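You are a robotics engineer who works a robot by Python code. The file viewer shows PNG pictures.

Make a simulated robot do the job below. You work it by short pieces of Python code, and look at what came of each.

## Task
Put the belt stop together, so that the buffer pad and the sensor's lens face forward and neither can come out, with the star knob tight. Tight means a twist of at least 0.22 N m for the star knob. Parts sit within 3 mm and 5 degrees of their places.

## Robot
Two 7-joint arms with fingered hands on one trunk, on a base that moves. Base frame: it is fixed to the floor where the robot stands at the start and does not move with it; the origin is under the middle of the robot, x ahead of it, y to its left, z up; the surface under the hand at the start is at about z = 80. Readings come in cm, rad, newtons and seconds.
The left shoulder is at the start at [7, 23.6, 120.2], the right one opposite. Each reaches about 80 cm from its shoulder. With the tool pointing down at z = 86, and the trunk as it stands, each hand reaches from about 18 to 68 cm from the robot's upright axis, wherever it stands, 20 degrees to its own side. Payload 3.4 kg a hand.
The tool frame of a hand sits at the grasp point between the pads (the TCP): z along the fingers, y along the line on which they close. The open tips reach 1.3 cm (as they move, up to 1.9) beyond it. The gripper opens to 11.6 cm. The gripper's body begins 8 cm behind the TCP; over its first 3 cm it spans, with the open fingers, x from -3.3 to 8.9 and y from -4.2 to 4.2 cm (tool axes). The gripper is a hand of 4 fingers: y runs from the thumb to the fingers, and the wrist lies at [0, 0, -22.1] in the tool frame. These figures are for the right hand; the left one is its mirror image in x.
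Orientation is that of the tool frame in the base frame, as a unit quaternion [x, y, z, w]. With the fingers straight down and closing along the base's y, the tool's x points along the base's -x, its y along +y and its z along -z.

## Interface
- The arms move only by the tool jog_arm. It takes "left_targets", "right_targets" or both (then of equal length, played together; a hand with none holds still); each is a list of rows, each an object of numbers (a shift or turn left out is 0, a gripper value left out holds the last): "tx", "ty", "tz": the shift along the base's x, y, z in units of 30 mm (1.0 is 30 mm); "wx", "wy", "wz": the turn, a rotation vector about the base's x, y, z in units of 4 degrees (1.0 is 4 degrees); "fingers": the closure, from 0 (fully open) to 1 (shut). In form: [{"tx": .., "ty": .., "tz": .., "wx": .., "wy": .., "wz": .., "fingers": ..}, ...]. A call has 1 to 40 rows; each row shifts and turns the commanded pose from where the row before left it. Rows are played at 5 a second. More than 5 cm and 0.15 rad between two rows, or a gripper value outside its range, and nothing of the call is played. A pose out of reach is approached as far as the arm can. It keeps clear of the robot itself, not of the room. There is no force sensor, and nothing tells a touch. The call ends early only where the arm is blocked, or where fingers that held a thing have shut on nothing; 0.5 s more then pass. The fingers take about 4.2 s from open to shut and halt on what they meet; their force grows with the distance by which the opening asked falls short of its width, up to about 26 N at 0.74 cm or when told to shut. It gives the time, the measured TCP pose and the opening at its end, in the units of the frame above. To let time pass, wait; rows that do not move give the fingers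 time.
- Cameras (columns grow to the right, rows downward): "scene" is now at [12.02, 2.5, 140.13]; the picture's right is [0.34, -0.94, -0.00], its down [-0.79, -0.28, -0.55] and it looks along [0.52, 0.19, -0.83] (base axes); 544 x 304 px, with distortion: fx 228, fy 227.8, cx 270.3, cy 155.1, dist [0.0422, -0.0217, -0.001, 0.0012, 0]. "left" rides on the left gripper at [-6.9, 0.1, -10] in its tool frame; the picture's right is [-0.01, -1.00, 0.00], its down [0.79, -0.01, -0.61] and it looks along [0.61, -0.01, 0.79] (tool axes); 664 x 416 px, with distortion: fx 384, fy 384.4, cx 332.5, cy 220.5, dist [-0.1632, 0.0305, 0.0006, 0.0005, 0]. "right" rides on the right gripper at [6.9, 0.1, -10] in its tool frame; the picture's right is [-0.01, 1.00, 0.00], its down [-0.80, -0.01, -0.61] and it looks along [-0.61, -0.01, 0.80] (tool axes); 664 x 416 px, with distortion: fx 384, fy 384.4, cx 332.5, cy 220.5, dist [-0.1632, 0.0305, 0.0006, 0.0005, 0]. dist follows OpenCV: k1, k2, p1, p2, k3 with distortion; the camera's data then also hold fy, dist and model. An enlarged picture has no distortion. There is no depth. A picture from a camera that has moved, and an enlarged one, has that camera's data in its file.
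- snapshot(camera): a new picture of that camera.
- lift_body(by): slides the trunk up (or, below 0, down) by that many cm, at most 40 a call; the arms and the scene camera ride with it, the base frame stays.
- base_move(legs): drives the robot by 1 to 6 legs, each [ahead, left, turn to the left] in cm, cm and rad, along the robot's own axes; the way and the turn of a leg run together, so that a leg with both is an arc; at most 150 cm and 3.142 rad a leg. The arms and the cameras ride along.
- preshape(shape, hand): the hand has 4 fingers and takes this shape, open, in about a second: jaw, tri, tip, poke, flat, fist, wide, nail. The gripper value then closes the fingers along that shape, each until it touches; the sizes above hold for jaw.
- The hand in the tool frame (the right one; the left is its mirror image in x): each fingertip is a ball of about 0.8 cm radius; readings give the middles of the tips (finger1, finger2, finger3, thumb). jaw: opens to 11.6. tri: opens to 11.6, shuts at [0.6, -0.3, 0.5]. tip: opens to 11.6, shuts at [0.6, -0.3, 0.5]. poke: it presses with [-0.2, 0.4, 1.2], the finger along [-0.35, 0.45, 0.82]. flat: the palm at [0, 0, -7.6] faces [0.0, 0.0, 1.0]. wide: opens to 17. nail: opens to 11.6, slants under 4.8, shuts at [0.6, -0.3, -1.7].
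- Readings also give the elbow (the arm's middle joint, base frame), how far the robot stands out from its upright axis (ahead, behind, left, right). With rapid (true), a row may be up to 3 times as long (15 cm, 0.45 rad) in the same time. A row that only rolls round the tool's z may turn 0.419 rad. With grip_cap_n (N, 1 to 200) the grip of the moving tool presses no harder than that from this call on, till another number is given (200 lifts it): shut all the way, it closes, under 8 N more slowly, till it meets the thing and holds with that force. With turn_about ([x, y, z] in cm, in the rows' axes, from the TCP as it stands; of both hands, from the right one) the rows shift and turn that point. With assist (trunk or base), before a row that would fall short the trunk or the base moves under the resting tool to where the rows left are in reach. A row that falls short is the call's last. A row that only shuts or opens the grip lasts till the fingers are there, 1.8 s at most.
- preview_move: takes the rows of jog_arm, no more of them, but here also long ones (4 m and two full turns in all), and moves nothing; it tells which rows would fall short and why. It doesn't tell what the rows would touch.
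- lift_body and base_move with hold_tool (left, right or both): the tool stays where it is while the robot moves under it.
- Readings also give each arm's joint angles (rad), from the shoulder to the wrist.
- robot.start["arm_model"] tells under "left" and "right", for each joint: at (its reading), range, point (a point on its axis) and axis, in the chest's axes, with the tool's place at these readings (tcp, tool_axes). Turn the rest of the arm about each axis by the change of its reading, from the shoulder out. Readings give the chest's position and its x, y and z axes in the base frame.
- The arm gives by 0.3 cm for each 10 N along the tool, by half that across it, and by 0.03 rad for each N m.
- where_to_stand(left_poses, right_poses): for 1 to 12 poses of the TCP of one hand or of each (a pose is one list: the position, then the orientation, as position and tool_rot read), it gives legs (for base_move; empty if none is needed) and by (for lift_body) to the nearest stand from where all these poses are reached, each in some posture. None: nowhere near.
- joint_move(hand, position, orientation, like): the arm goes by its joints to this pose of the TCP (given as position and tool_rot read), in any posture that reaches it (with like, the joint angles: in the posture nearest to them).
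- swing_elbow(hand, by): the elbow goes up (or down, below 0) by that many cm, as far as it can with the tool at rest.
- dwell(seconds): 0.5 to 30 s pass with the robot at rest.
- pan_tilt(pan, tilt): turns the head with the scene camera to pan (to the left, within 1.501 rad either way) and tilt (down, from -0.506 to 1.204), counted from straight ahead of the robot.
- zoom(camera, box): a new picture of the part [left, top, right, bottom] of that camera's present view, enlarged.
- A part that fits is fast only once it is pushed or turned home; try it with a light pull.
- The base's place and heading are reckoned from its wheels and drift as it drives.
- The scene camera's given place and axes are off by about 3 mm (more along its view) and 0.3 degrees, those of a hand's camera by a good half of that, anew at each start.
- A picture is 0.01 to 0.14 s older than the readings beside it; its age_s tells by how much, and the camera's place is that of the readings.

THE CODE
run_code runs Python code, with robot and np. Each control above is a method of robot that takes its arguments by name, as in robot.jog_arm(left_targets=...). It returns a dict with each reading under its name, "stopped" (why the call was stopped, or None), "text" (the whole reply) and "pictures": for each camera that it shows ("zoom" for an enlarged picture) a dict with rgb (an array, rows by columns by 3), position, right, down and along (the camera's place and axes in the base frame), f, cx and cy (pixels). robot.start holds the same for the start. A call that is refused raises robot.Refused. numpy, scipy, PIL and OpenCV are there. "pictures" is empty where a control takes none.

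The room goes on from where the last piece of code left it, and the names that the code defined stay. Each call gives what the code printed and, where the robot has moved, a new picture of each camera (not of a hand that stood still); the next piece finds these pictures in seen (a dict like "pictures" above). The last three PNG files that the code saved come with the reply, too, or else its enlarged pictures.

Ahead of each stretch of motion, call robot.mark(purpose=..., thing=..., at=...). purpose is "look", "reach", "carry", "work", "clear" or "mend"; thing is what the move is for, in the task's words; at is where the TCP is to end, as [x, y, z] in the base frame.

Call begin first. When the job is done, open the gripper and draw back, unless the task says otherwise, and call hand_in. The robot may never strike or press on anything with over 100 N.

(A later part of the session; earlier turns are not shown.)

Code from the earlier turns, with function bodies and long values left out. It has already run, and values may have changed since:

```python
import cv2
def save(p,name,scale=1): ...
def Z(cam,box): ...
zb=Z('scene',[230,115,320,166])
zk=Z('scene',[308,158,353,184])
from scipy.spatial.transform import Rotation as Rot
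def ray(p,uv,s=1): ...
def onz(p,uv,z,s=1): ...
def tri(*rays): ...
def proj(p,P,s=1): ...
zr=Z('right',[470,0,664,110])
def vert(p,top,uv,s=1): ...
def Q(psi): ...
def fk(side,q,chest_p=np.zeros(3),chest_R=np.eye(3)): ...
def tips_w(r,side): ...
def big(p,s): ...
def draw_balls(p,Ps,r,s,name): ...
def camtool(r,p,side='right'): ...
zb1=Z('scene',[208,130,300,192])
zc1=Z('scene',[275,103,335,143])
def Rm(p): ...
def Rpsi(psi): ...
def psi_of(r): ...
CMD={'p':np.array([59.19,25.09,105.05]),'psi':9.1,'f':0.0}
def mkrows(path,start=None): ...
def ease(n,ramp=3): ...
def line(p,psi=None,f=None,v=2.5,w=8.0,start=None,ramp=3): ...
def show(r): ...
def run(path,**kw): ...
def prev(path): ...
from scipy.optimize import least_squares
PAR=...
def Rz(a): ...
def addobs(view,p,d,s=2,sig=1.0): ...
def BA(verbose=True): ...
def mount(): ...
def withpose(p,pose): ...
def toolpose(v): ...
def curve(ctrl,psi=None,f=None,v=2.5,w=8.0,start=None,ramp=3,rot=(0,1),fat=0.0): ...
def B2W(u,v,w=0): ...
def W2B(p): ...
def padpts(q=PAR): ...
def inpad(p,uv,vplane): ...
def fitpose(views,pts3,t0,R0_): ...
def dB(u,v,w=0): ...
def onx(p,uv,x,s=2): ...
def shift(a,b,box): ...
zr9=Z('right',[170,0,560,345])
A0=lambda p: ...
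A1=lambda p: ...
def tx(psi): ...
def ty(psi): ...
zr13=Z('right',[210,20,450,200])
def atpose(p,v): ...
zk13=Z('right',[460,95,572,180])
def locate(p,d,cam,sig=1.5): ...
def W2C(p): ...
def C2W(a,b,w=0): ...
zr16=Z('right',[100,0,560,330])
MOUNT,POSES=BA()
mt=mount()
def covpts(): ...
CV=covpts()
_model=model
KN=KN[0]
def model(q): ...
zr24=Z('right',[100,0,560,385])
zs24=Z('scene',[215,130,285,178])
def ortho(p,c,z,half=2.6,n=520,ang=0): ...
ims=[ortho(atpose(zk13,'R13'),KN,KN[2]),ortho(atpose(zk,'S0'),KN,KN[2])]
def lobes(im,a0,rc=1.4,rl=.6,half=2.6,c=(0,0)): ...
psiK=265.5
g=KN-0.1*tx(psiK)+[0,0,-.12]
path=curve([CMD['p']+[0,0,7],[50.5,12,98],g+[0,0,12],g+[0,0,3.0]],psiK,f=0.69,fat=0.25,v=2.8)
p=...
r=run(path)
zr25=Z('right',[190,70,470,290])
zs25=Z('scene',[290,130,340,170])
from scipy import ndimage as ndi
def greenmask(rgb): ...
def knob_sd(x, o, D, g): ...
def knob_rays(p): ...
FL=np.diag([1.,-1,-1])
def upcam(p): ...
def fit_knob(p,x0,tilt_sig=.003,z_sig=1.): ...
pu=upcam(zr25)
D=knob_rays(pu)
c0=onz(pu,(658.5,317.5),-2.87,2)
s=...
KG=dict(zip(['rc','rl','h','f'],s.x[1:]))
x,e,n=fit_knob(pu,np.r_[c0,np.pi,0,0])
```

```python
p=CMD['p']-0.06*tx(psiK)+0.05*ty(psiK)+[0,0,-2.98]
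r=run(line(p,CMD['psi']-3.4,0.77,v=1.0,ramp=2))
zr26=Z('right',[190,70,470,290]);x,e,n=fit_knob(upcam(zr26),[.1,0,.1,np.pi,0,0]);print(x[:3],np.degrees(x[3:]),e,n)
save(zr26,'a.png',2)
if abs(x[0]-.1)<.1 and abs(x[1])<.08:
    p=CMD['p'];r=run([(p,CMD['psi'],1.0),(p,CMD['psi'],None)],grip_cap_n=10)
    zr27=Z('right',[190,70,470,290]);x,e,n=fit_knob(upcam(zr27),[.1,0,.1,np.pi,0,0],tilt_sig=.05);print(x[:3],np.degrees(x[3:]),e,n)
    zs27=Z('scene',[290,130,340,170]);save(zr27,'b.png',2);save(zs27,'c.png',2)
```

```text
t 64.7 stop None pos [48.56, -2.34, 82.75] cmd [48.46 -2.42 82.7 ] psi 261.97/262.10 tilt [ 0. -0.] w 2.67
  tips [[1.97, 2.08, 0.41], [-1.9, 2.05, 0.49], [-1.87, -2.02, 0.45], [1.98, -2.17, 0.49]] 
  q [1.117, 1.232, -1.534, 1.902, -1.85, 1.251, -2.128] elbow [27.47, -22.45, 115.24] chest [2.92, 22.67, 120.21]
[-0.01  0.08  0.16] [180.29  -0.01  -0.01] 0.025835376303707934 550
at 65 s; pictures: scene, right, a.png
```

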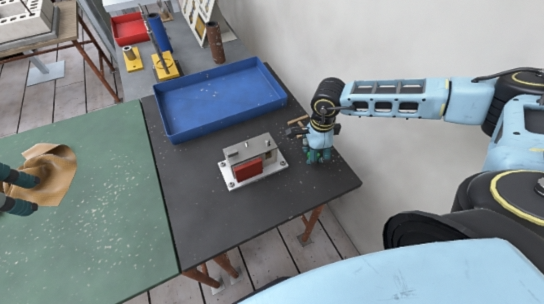

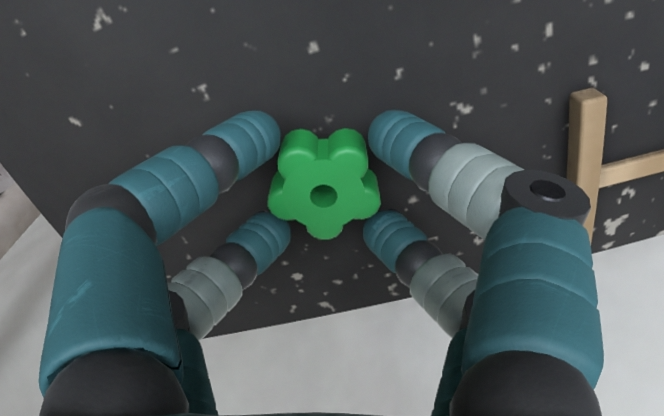

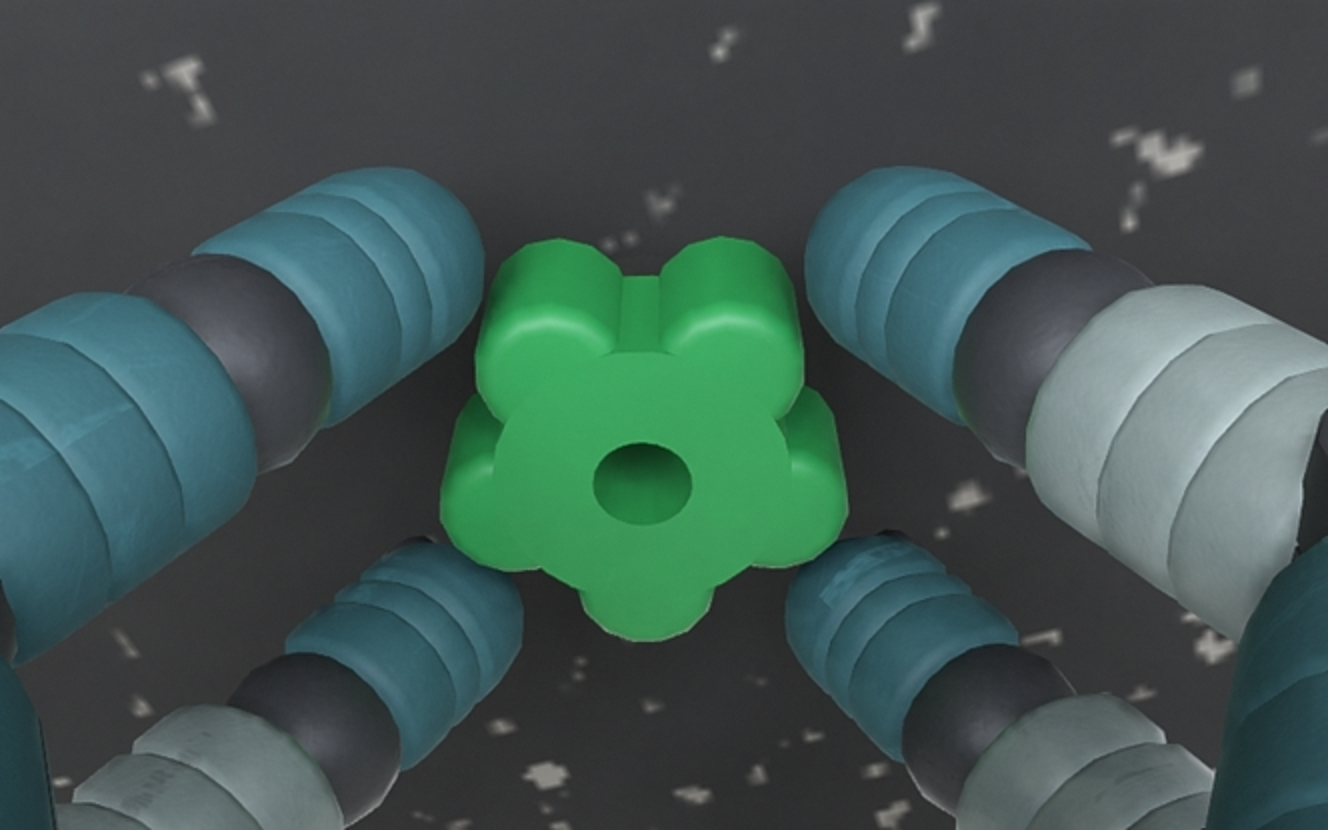

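```python
p=CMD['p']-0.08*tx(262)-0.04*ty(262)
r=run([(p,CMD['psi'],None),(p,CMD['psi'],1.0),(p,CMD['psi'],None)],grip_cap_n=10)
zr27=Z('right',[190,70,470,290]);x,e,n=fit_knob(upcam(zr27),[.1,0,.1,np.pi,0,0],tilt_sig=.05);print(x[:3],np.degrees(x[3:]),e,n)
zs27=Z('scene',[290,130,340,170]);save(zr27,'b.png',2);save(zs27,'c.png',2)
```

```text
t 66.6 stop None pos [48.39, -2.35, 82.73] cmd [48.41 -2.5  82.7 ] psi 261.97/262.10 tilt [-0.01 -0.16] w 1.14
  tips [[1.96, 1.17, 0.35], [-1.87, 1.01, 0.51], [-1.9, -1.19, 0.4], [1.89, -1.34, 0.41]] 
  q [1.117, 1.237, -1.534, 1.906, -1.85, 1.251, -2.131] elbow [27.58, -22.6, 115.31] chest [2.92, 22.67, 120.21]
[-0.26 -0.01  0.07] [174.07  -0.1    0.46] 0.008894010295141325 242
at 67 s; pictures: scene, right, b.png, c.png
```

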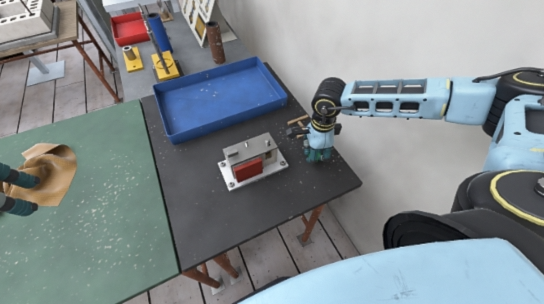

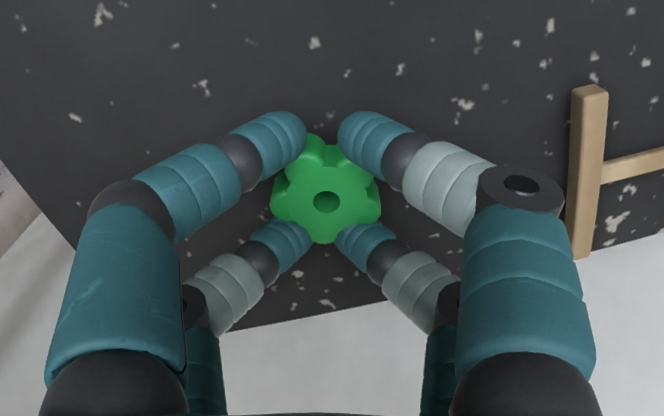

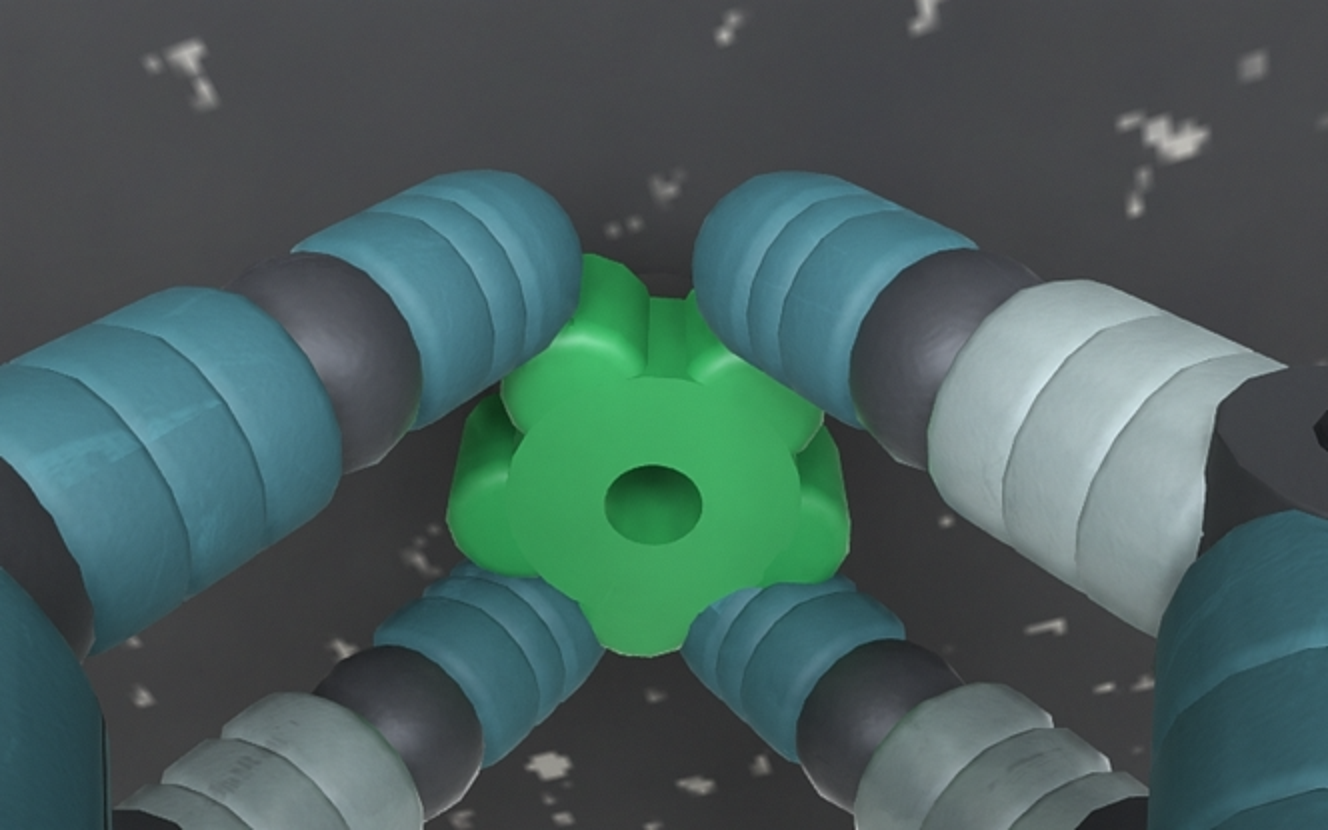

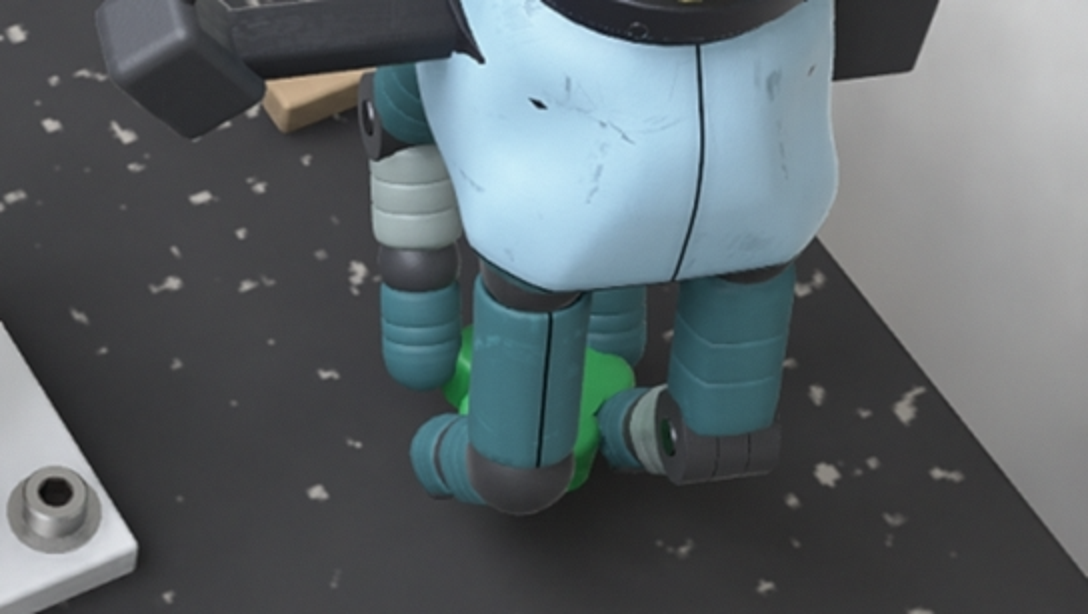

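```python
ST=B2W(PAR['su'],PAR['sv'],PAR['sh'])
robot.mark(purpose='carry',thing='star knob',at=(ST+[0,0,2.5]).round(2).tolist())
r=run(line(CMD['p']+[0,0,1.0],v=0.5,ramp=2))
zr28=Z('right',[190,70,470,290]);x,e,n=fit_knob(upcam(zr28),[-.2,0,.1,np.pi,0,0],tilt_sig=.05);print(x[:3],np.degrees(x[3:]),e,n)
zs28=Z('scene',[290,130,340,170]);save(zr28,'b.png',2);save(zs28,'c.png',2)
```

```text
t 67.3 stop None pos [48.45, -2.5, 83.83] cmd [48.41 -2.5  83.7 ] psi 261.97/262.10 tilt [-0.17 -0.15] w 1.1
  tips [[1.96, 1.17, 0.35], [-1.87, 1.01, 0.51], [-1.9, -1.19, 0.4], [1.89, -1.34, 0.41]] 
  q [1.129, 1.253, -1.522, 1.925, -1.838, 1.272, -2.131] elbow [27.41, -22.3, 115.71] chest [2.91, 22.66, 120.21]
[-0.29 -0.02  0.05] [173.58   0.02   0.75] 0.00929303597120907 240
at 67 s; pictures: scene, right, b.png, c.png
```

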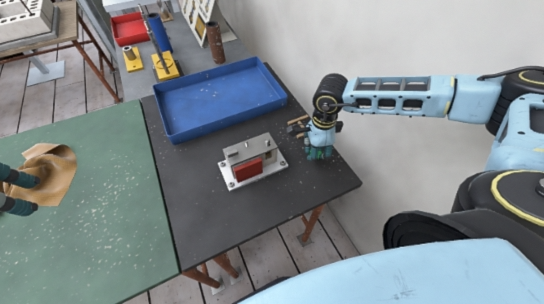

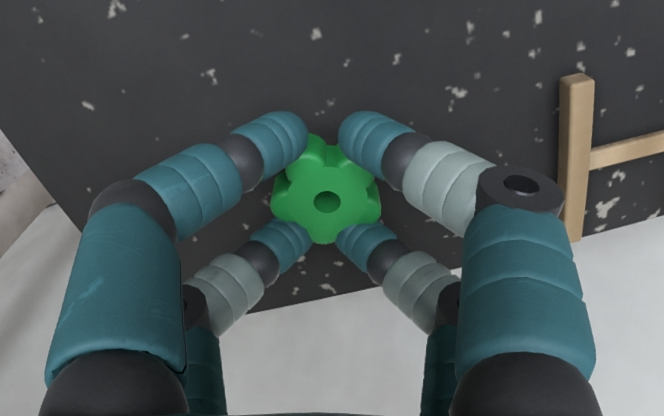

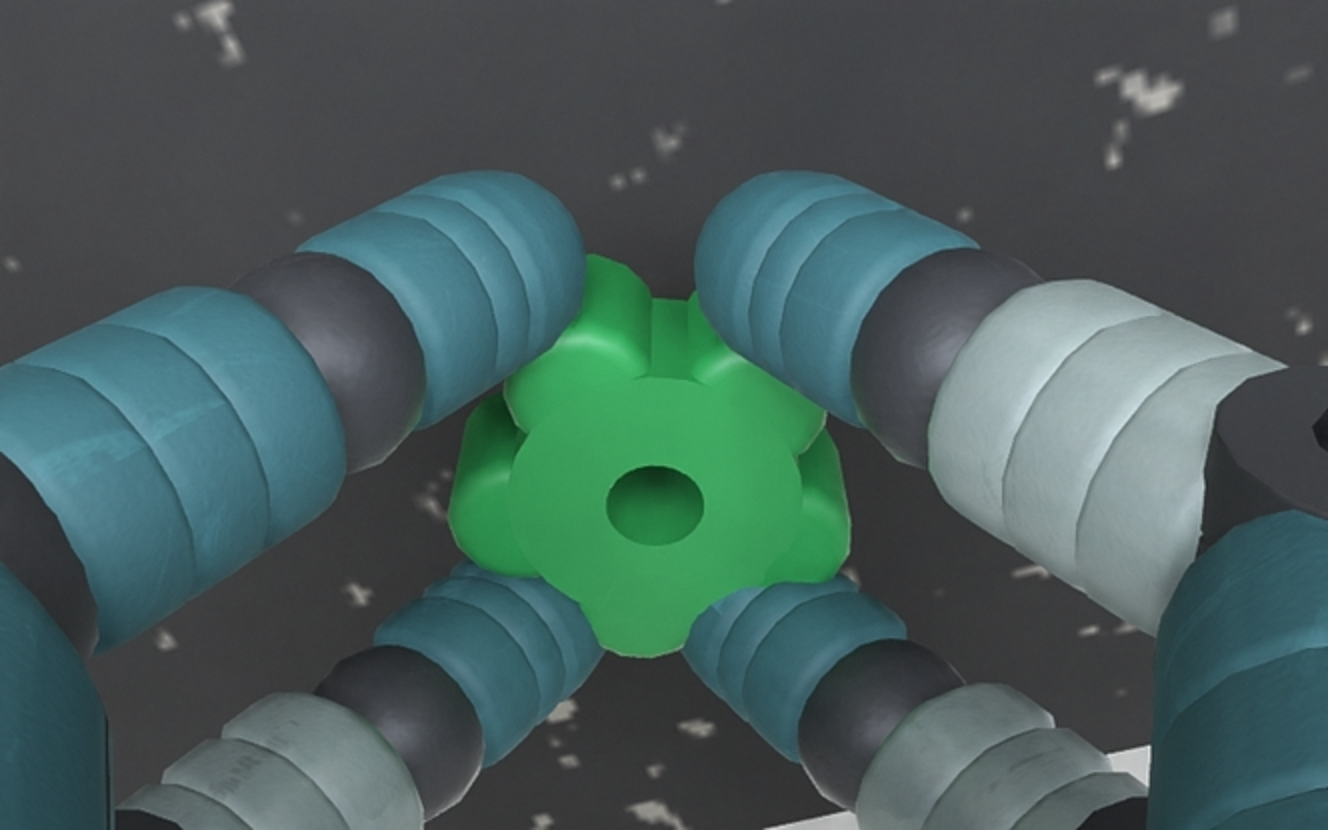

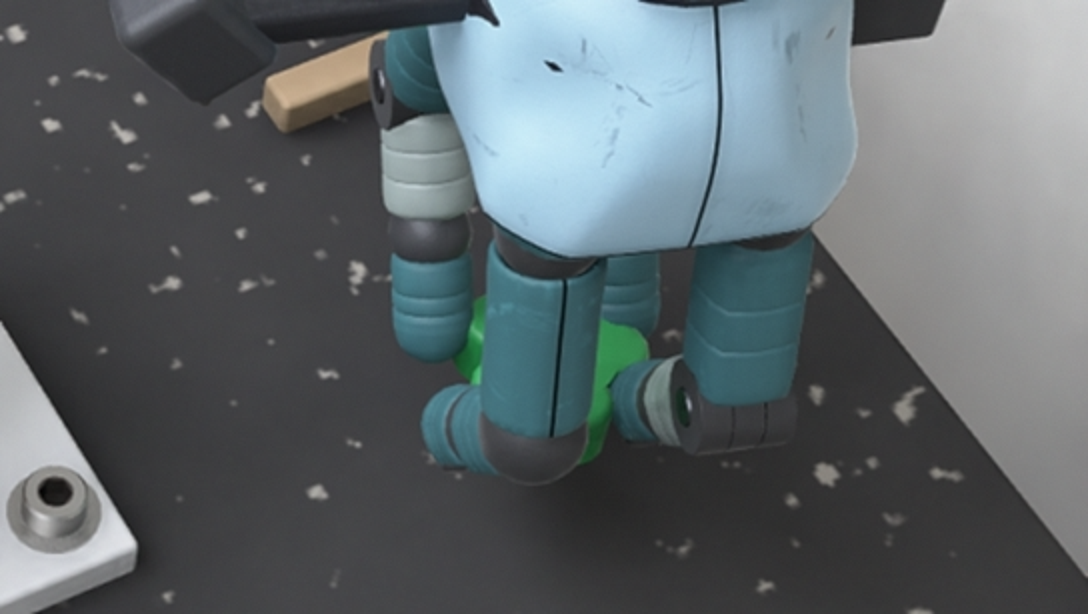

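```python
psiA=315.
tg=ST+0.28*tx(psiA)+[0,-.08,3.35]
path=curve([CMD['p']+[0,0,13],[50.5,5,99],tg+[0,-1,3],tg],psiA,rot=(0.3,0.95),v=2.5,ramp=4)
for p,ps,_ in path:
    c=W2B(p-[0,0,2.7]);assert c[1]<-11 or c[2]>3.0,c
print(len(path));prev(path)
r=run(path)
r29=r;zr29=Z('right',[190,70,470,290]);x,e,n=fit_knob(upcam(zr29),[-.2,0,.1,np.pi,0,0],tilt_sig=.05);print(x[:3],np.degrees(x[3:]),e,n)
zr29b=Z('right',[60,0,600,340]);zs29=Z('scene',[215,120,285,170]);save(zr29,'a.png',2);save(zr29b,'b.png',2);save(zs29,'c.png',2)
```

```text
19
every row is in reach
right fingertips at the last pose, as now bent (base frame): [[52.6, 19.1, 93.5], [55.2, 16.2, 93.4], [53.6, 14.7, 93.5], [50.9, 17.3, 93.5]]
t 71.5 stop None pos [53.14, 16.97, 93.98] cmd [53.08 16.85 93.89] psi 314.97/315.00 tilt [0.15 0.06] w 1.2
  tips [[1.96, 1.17, 0.35], [-1.92, 1.0, 0.45], [-1.9, -1.19, 0.4], [1.89, -1.34, 0.41]] 
  q [1.379, 0.651, -1.452, 1.669, -1.719, 1.587, -2.754] elbow [38.33, -10.05, 116.06] chest [3.03, 22.62, 120.14]
[-0.34 -0.05  0.04] [173.64   0.55   0.3 ] 0.013571021065063436 253
at 71 s; pictures: scene, right, a.png, b.png, c.png
```

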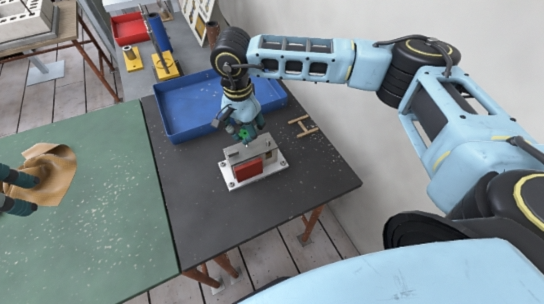

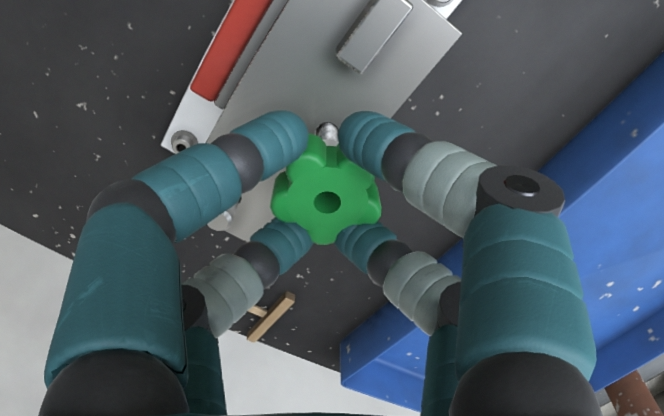

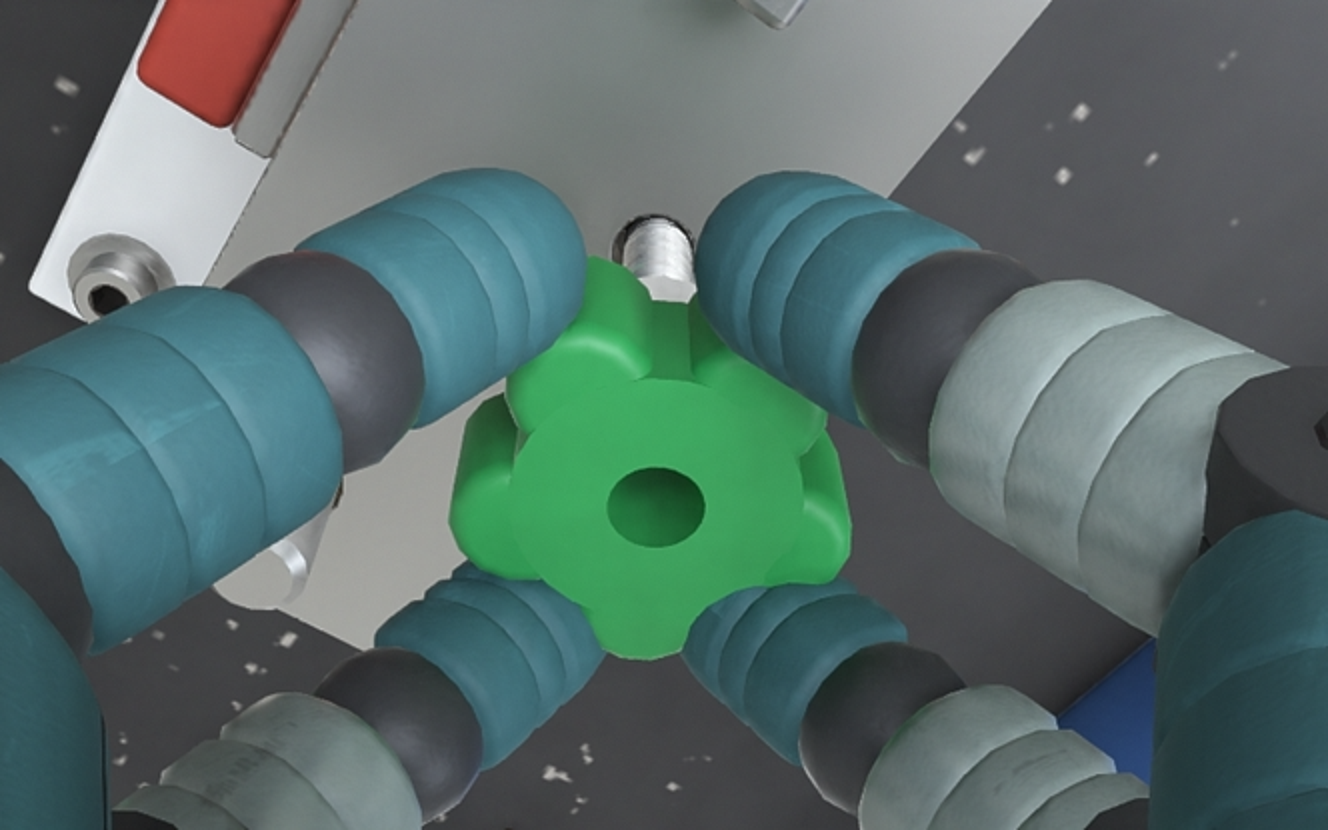

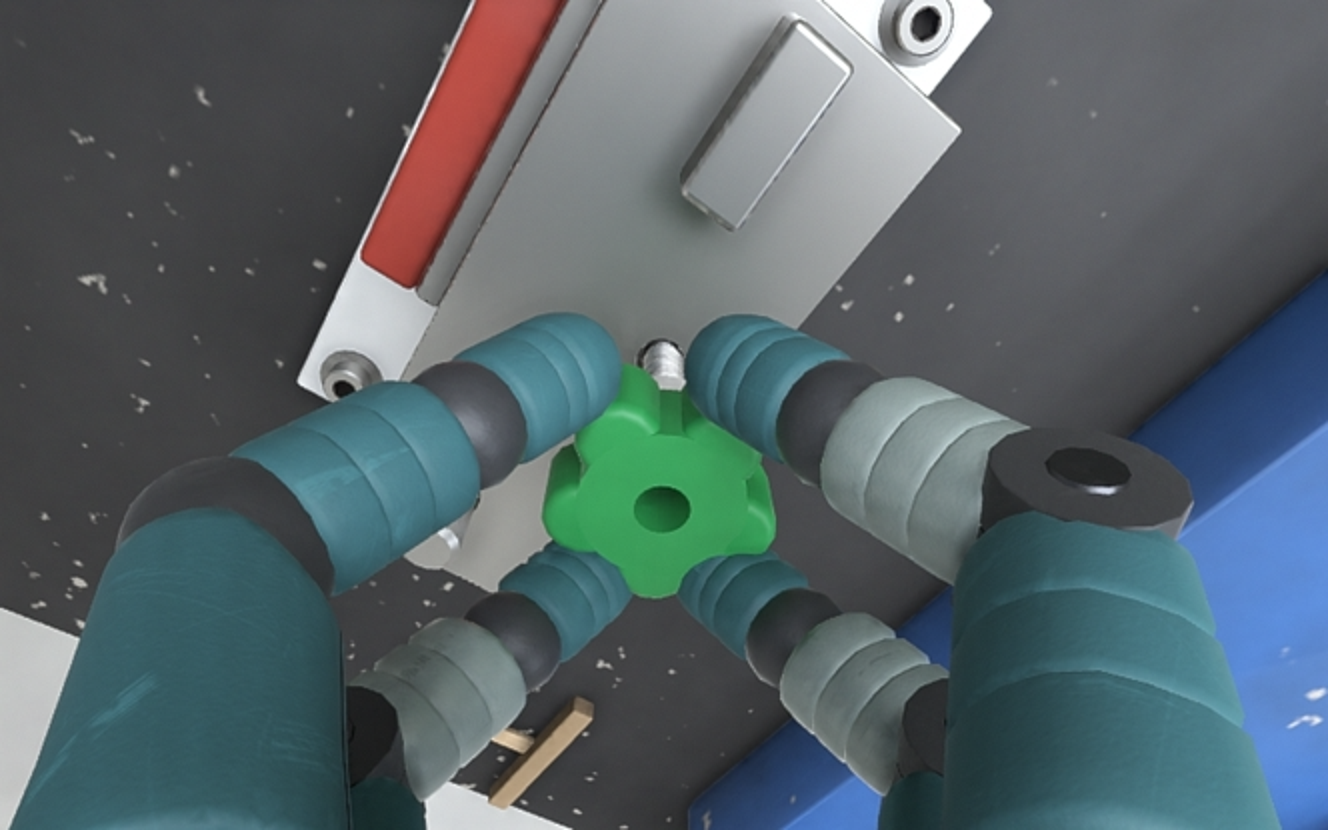

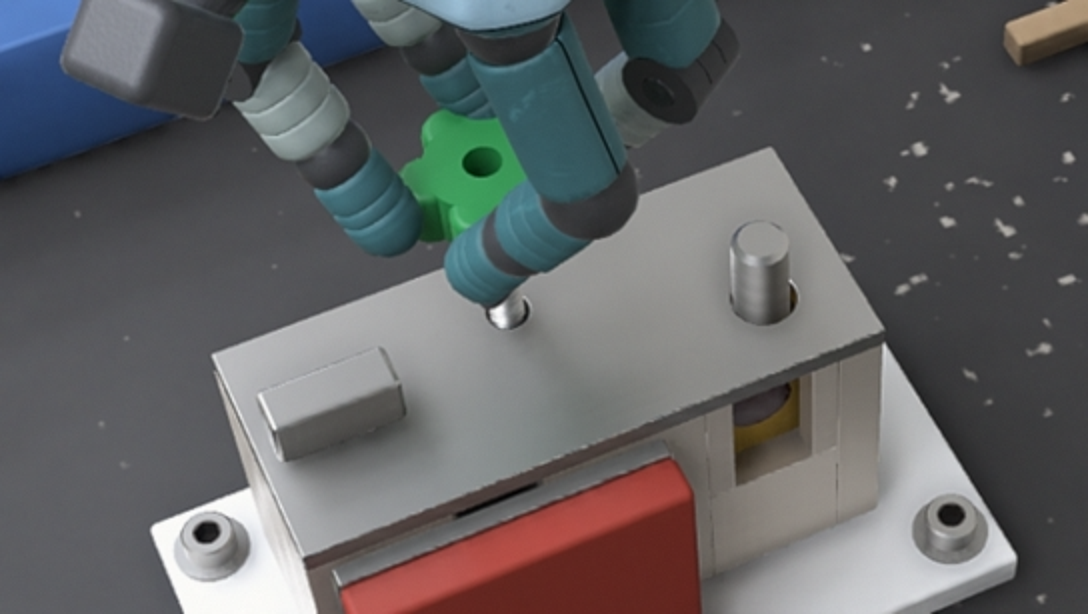

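```python
LM={}
LM['bFR'],e1=tri(ray(atpose(zb,'S0'),(830,543),2),ray(atpose(zb1,'S1'),(834,316),2),ray(atpose(zr9,'R9'),(535,647),2),ray(atpose(zr13,'R13'),(895,395),2))
LM['bBR'],e2=tri(ray(atpose(zb,'S0'),(863,305),2),ray(atpose(zr,'R0'),(199,460),2))
LM['bFL'],e3=tri(ray(atpose(zb,'S0'),(182,442),2),ray(atpose(zb1,'S1'),(319,530),2))
LM['bBL']=onz(atpose(zb1,'S1'),(233,330),LM['bFR'][2],2)
print({k:W2B(v) for k,v in LM.items()},e1,e2,e3)
def model(q):
    d=_model(q);d['knob']=KN;d.update(LM);return d
P24=locate(zr24,dict(knob=(506,754),stud=(732,563),FL0=(523,43),BL=(866,110),FL=(439,113)),'right')
tc,Rc=fitpose([(withpose(zr24,P24),dict(cFL=(431,124),cFR=(875,120),cNL=(543,731),cNR=(785,728)))],CV,B2W(3,0,.6),Rz(99.15));print('cover',W2B(tc))
for k,uv in dict(cvFL=(431,124),cvBL=(875,120),cvFR=(543,731),cvBR=(785,728)).items(): LM[k]=onz(withpose(zr24,P24),uv,tc[2],2);print(k,W2B(LM[k]))
P29=locate(zr29,[(zr29,dict(bFR=(108,300))),(zr29b,dict(bBL=(927,22),cvBL=(961,130)))],'right')
S29=locate(zs29,dict(bBL=(207,533),bFR=(953,514),cvBL=(211,355),cvFL=(307,558),cvFR=(884,331),cvBR=(771,148)),'scene')
pw=withpose(zr29,P29);print('stud px',proj(pw,ST,2))
kt,e=tri(ray(pw,(656,507),2),ray(withpose(zs29,S29),(482,161),2));print('knob top',W2B(kt),e,'stud',W2B(ST))
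x,e,n=fit_knob(pw,np.r_[kt,np.radians(315-6),0,0],tilt_sig=.05,z_sig=.03);print(W2B(x[:3]),np.degrees(x[3:]))
POSES['R29']=P29;tt,Rt=toolpose('R29');print('tcp',tt,'knob in tool',(kt-tt)@Rt,'stud in tool',(ST-tt)@Rt)
```

```text
{'bFR': array([-1.42, -8.29, -6.21]), 'bBR': array([ 6.07, -8.27, -6.22]), 'bFL': array([-1.39,  8.32, -6.23]), 'bBL': array([ 6.11,  8.33, -6.21])} [0.014, 0.044, 0.04, 0.019] [0.013, 0.013] [0.002, 0.002]
locate rms 1.314074775561985 [ 1.   -0.05  0.77 -0.68 -0.31  0.14]
rms 0.8531222172669828 rot [-0.11  0.69 -0.22]
cover [ 2.96 -0.02  0.59]
cvFL [-0.    6.95  0.59]
cvBL [5.96 6.95 0.59]
cvFR [-0.11 -7.03  0.59]
cvBR [ 5.95 -6.95  0.59]
locate rms 0.3450283900351362 [-0.87 -1.32  0.54 -0.41 -1.1  -0.29]
locate rms 1.626567270833148 [-0.26 -0.14  0.43 -0.07  0.06  0.84]
stud px [[651.86 325.68]]
knob top [4.22 0.56 5.91] [0.007, 0.007] stud [4.18 0.49 2.42]
[4.28 0.5  5.83] [308.35   0.11   1.12]
tcp [53.11 16.95 93.84] knob in tool [-0.24  0.04 -0.19] stud in tool [-0.29 -0.03  3.3 ]
at 71 s; pictures: none, as the robot has not moved
```

```python
def look(save_=True):
    global zrK,zsK
    zrK=Z('right',[190,70,470,290]);zsK=Z('scene',[222,122,272,157])
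    if save_: save(zrK,'a.png',2);save(zsK,'c.png',2)
p=CMD['p']+dB(-.04,-.04,0)
r=run([(p+[0,0,-.35],CMD['psi'],None),(p+[0,0,-.7],CMD['psi'],None),(p+[0,0,-.95],CMD['psi'],None)])
look();zr30,zs30=zrK,zsK;r30=r
x,e,n=fit_knob(upcam(zrK),[-.2,0,.1,np.pi,0,0],tilt_sig=.05);print(x[:3],np.degrees(x[3:]),e,n,shift(zr29,zrK,(290,222,366,286)))
```

```text
t 72.6 stop None pos [53.06, 16.92, 93.05] cmd [53.04 16.8  92.94] psi 314.97/315.00 tilt [ 0. -0.] w 1.2
  tips [[1.93, 1.18, 0.32], [-1.92, 1.0, 0.45], [-1.9, -1.19, 0.4], [1.88, -1.27, 0.29]] 
  q [1.365, 0.653, -1.461, 1.67, -1.735, 1.569, -2.754] elbow [38.5, -9.98, 115.43] chest [3.01, 22.61, 120.14]
[-0.35 -0.06  0.07] [173.94  -0.21   0.71] 0.013302516354828745 251 (array([0, 2]), 0.9849210977554321)
at 73 s; pictures: scene, right, a.png, c.png
```

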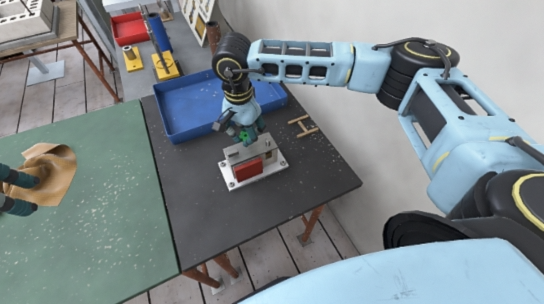

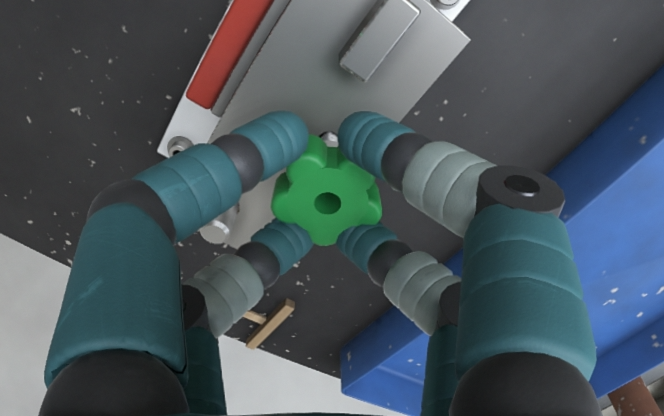

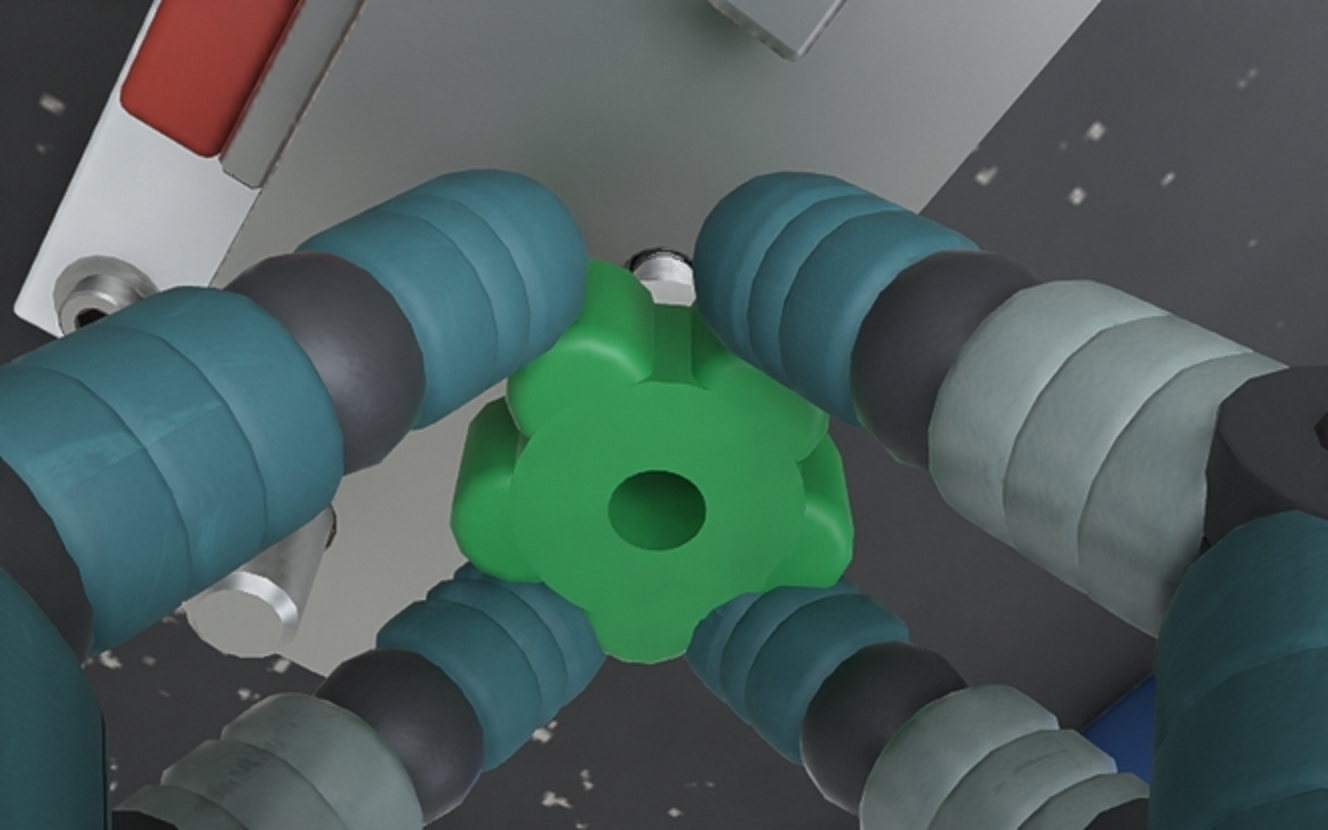

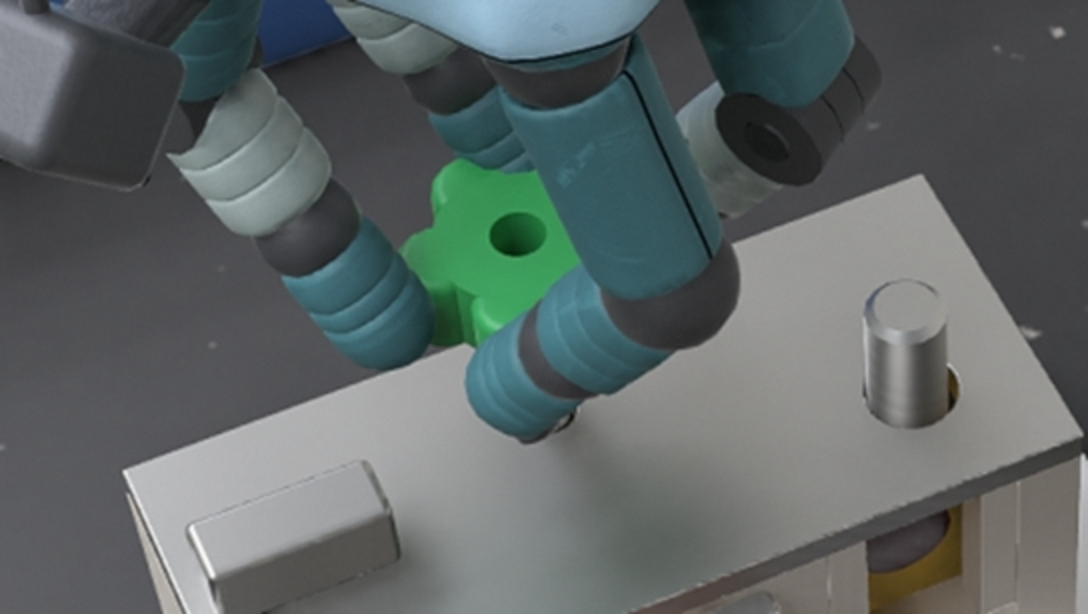

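```python
S30=locate(zs30,dict(cvBL=(121,472),cvBR=(922,174),cvFR=(1082,433)),'scene')
def withmount(p,cam='right'):
    R=Rm(p);return withpose(p,(p['position']+R@MOUNT[cam][:3],R@Rot.from_rotvec(MOUNT[cam][3:]).as_matrix()))
def onaxis(p,uv):
    Pq,e=tri(ray(p,uv,2),(ST,np.array([0,0,1.])));return round(Pq[2]-PAR['bz'],3),e[0]*2
print('scene: knob top on axis',onaxis(withpose(zs30,S30),(517,234)),'hand',onaxis(withmount(zr30),(657,510.5)))
robot.mark(purpose='work',thing='star knob',at=(ST+[0,0,.8]).round(2).tolist())
def turn(dpsi,dz,ecc=(-.3,.04),step=8.4,ramp=2,f=None):
    c=CMD;ax=c['p']+ecc[0]*tx(c['psi'])+ecc[1]*ty(c['psi'])
    n=1
    while np.diff(np.r_[0,ease(n,ramp)]).max()*abs(dpsi)>step: n+=1
    out=[]
    for s in ease(n,ramp):
        ps=c['psi']+dpsi*s;out.append((ax-ecc[0]*tx(ps)-ecc[1]*ty(ps)+[0,0,dz*s],ps,f))
    return out
r=run(turn(-180,-.12))
look();zr31,zs31=zrK,zsK;r31=r
x,e,n=fit_knob(upcam(zrK),[-.2,0,.1,np.pi,0,0],tilt_sig=.05);print(x[:3],np.degrees(x[3:]),e,n,shift(zr29,zrK,(290,222,366,286)))
```

```text
locate rms 2.9599138697797573 [-0.16 -0.46 -0.17 -0.    0.11  0.68]
scene: knob top on axis (np.float64(4.973), 0.014) hand (np.float64(4.831), 0.016)
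t 77.9 stop None pos [53.56, 16.55, 92.73] cmd [53.52 16.43 92.82] psi 134.72/135.00 tilt [-0.  0.] w 1.28
  tips [[1.88, 1.24, 0.36], [-1.92, 1.0, 0.45], [-1.9, -1.19, 0.4], [1.88, -1.27, 0.29]] 
  q [1.227, 0.635, -1.29, 1.656, -1.84, 1.662, 0.351] elbow [37.96, -9.84, 112.91] chest [3.03, 22.61, 120.14]
[-0.41 -0.05 -0.06] [172.61   1.77   1.52] 0.010572854071484901 252 (array([1, 1]), 0.9577725529670715)
at 78 s; pictures: scene, right, a.png, c.png
```

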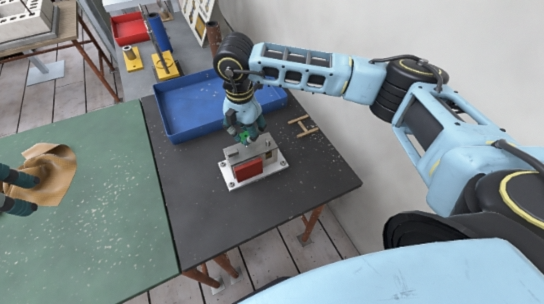

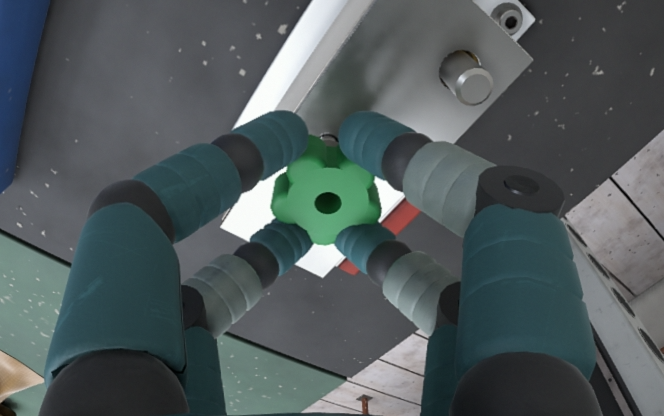

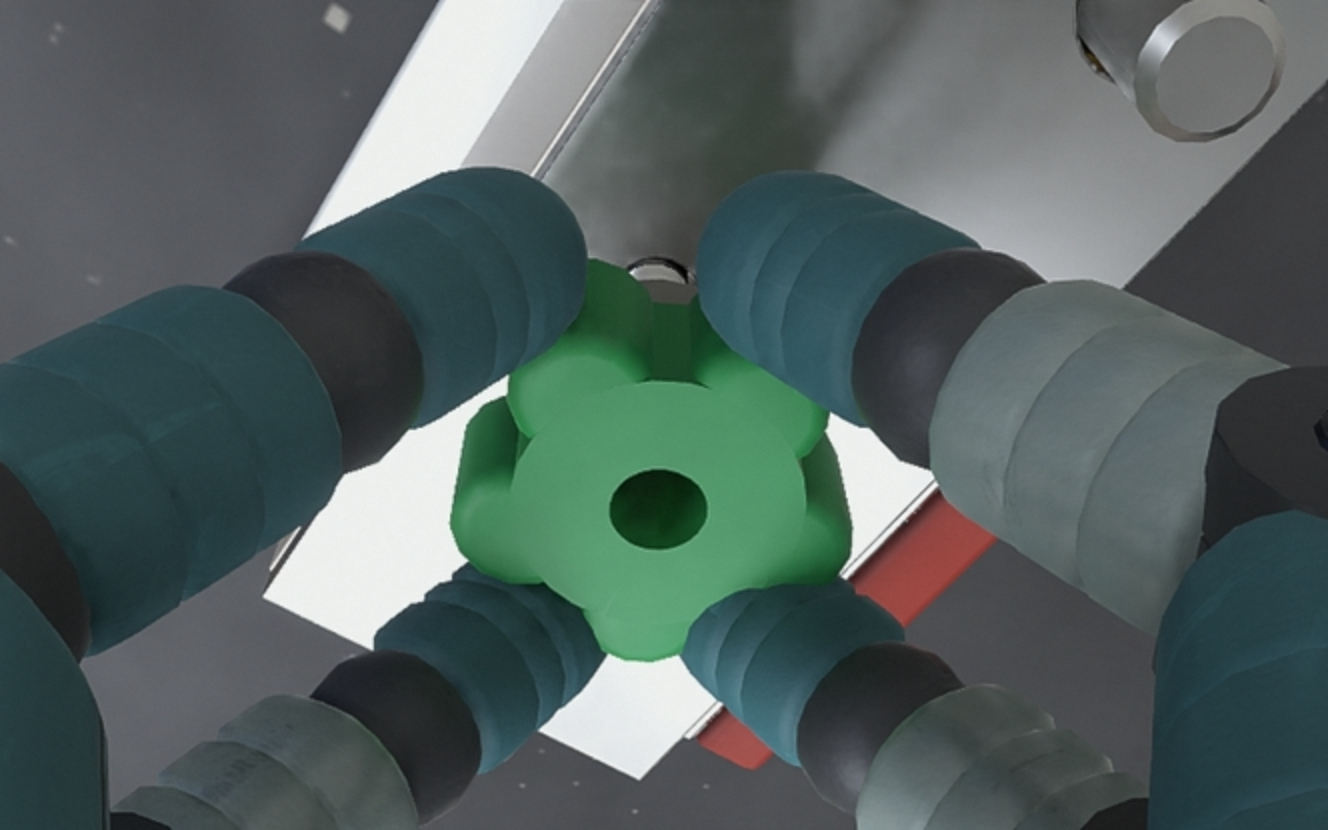

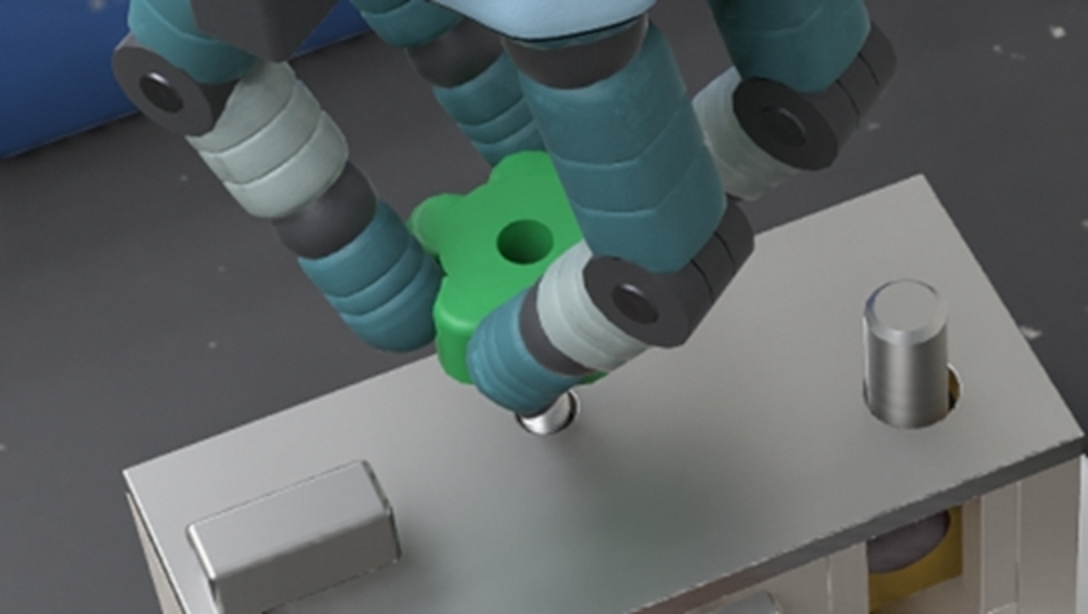

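```python
path=turn(-138,-.13);prev(path)
r=run(path)
look();zr32,zs32=zrK,zsK;r32=r
x,e,n=fit_knob(upcam(zrK),[-.2,0,.1,np.pi,0,0],tilt_sig=.05);print(x[:3],np.degrees(x[3:]),e,n,shift(zr29,zrK,(290,222,366,286)))
```

```text
every row is in reach
right fingertips at the last pose, as now bent (base frame): [[51.2, 17.9, 92.2], [55.0, 17.5, 92.2], [54.8, 15.3, 92.2], [51.0, 15.4, 92.3]]
t 82.1 stop None pos [53.1, 16.72, 92.48] cmd [52.98 16.59 92.69] psi 356.45/357.00 tilt [0.12 0.11] w 1.15
  tips [[1.96, 1.08, 0.4], [-1.92, 1.0, 0.45], [-1.9, -1.19, 0.4], [1.96, -1.29, 0.45]] 
  q [1.068, 0.586, -1.096, 1.672, -1.974, 1.777, 2.737] elbow [36.93, -8.89, 109.6] chest [3.04, 22.63, 120.14]
[-0.36 -0.01  0.03] [173.51  -0.69   0.97] 0.014152652579831657 253 (array([-2,  1]), 0.9769335985183716)
at 82 s; pictures: scene, right, a.png, c.png
```

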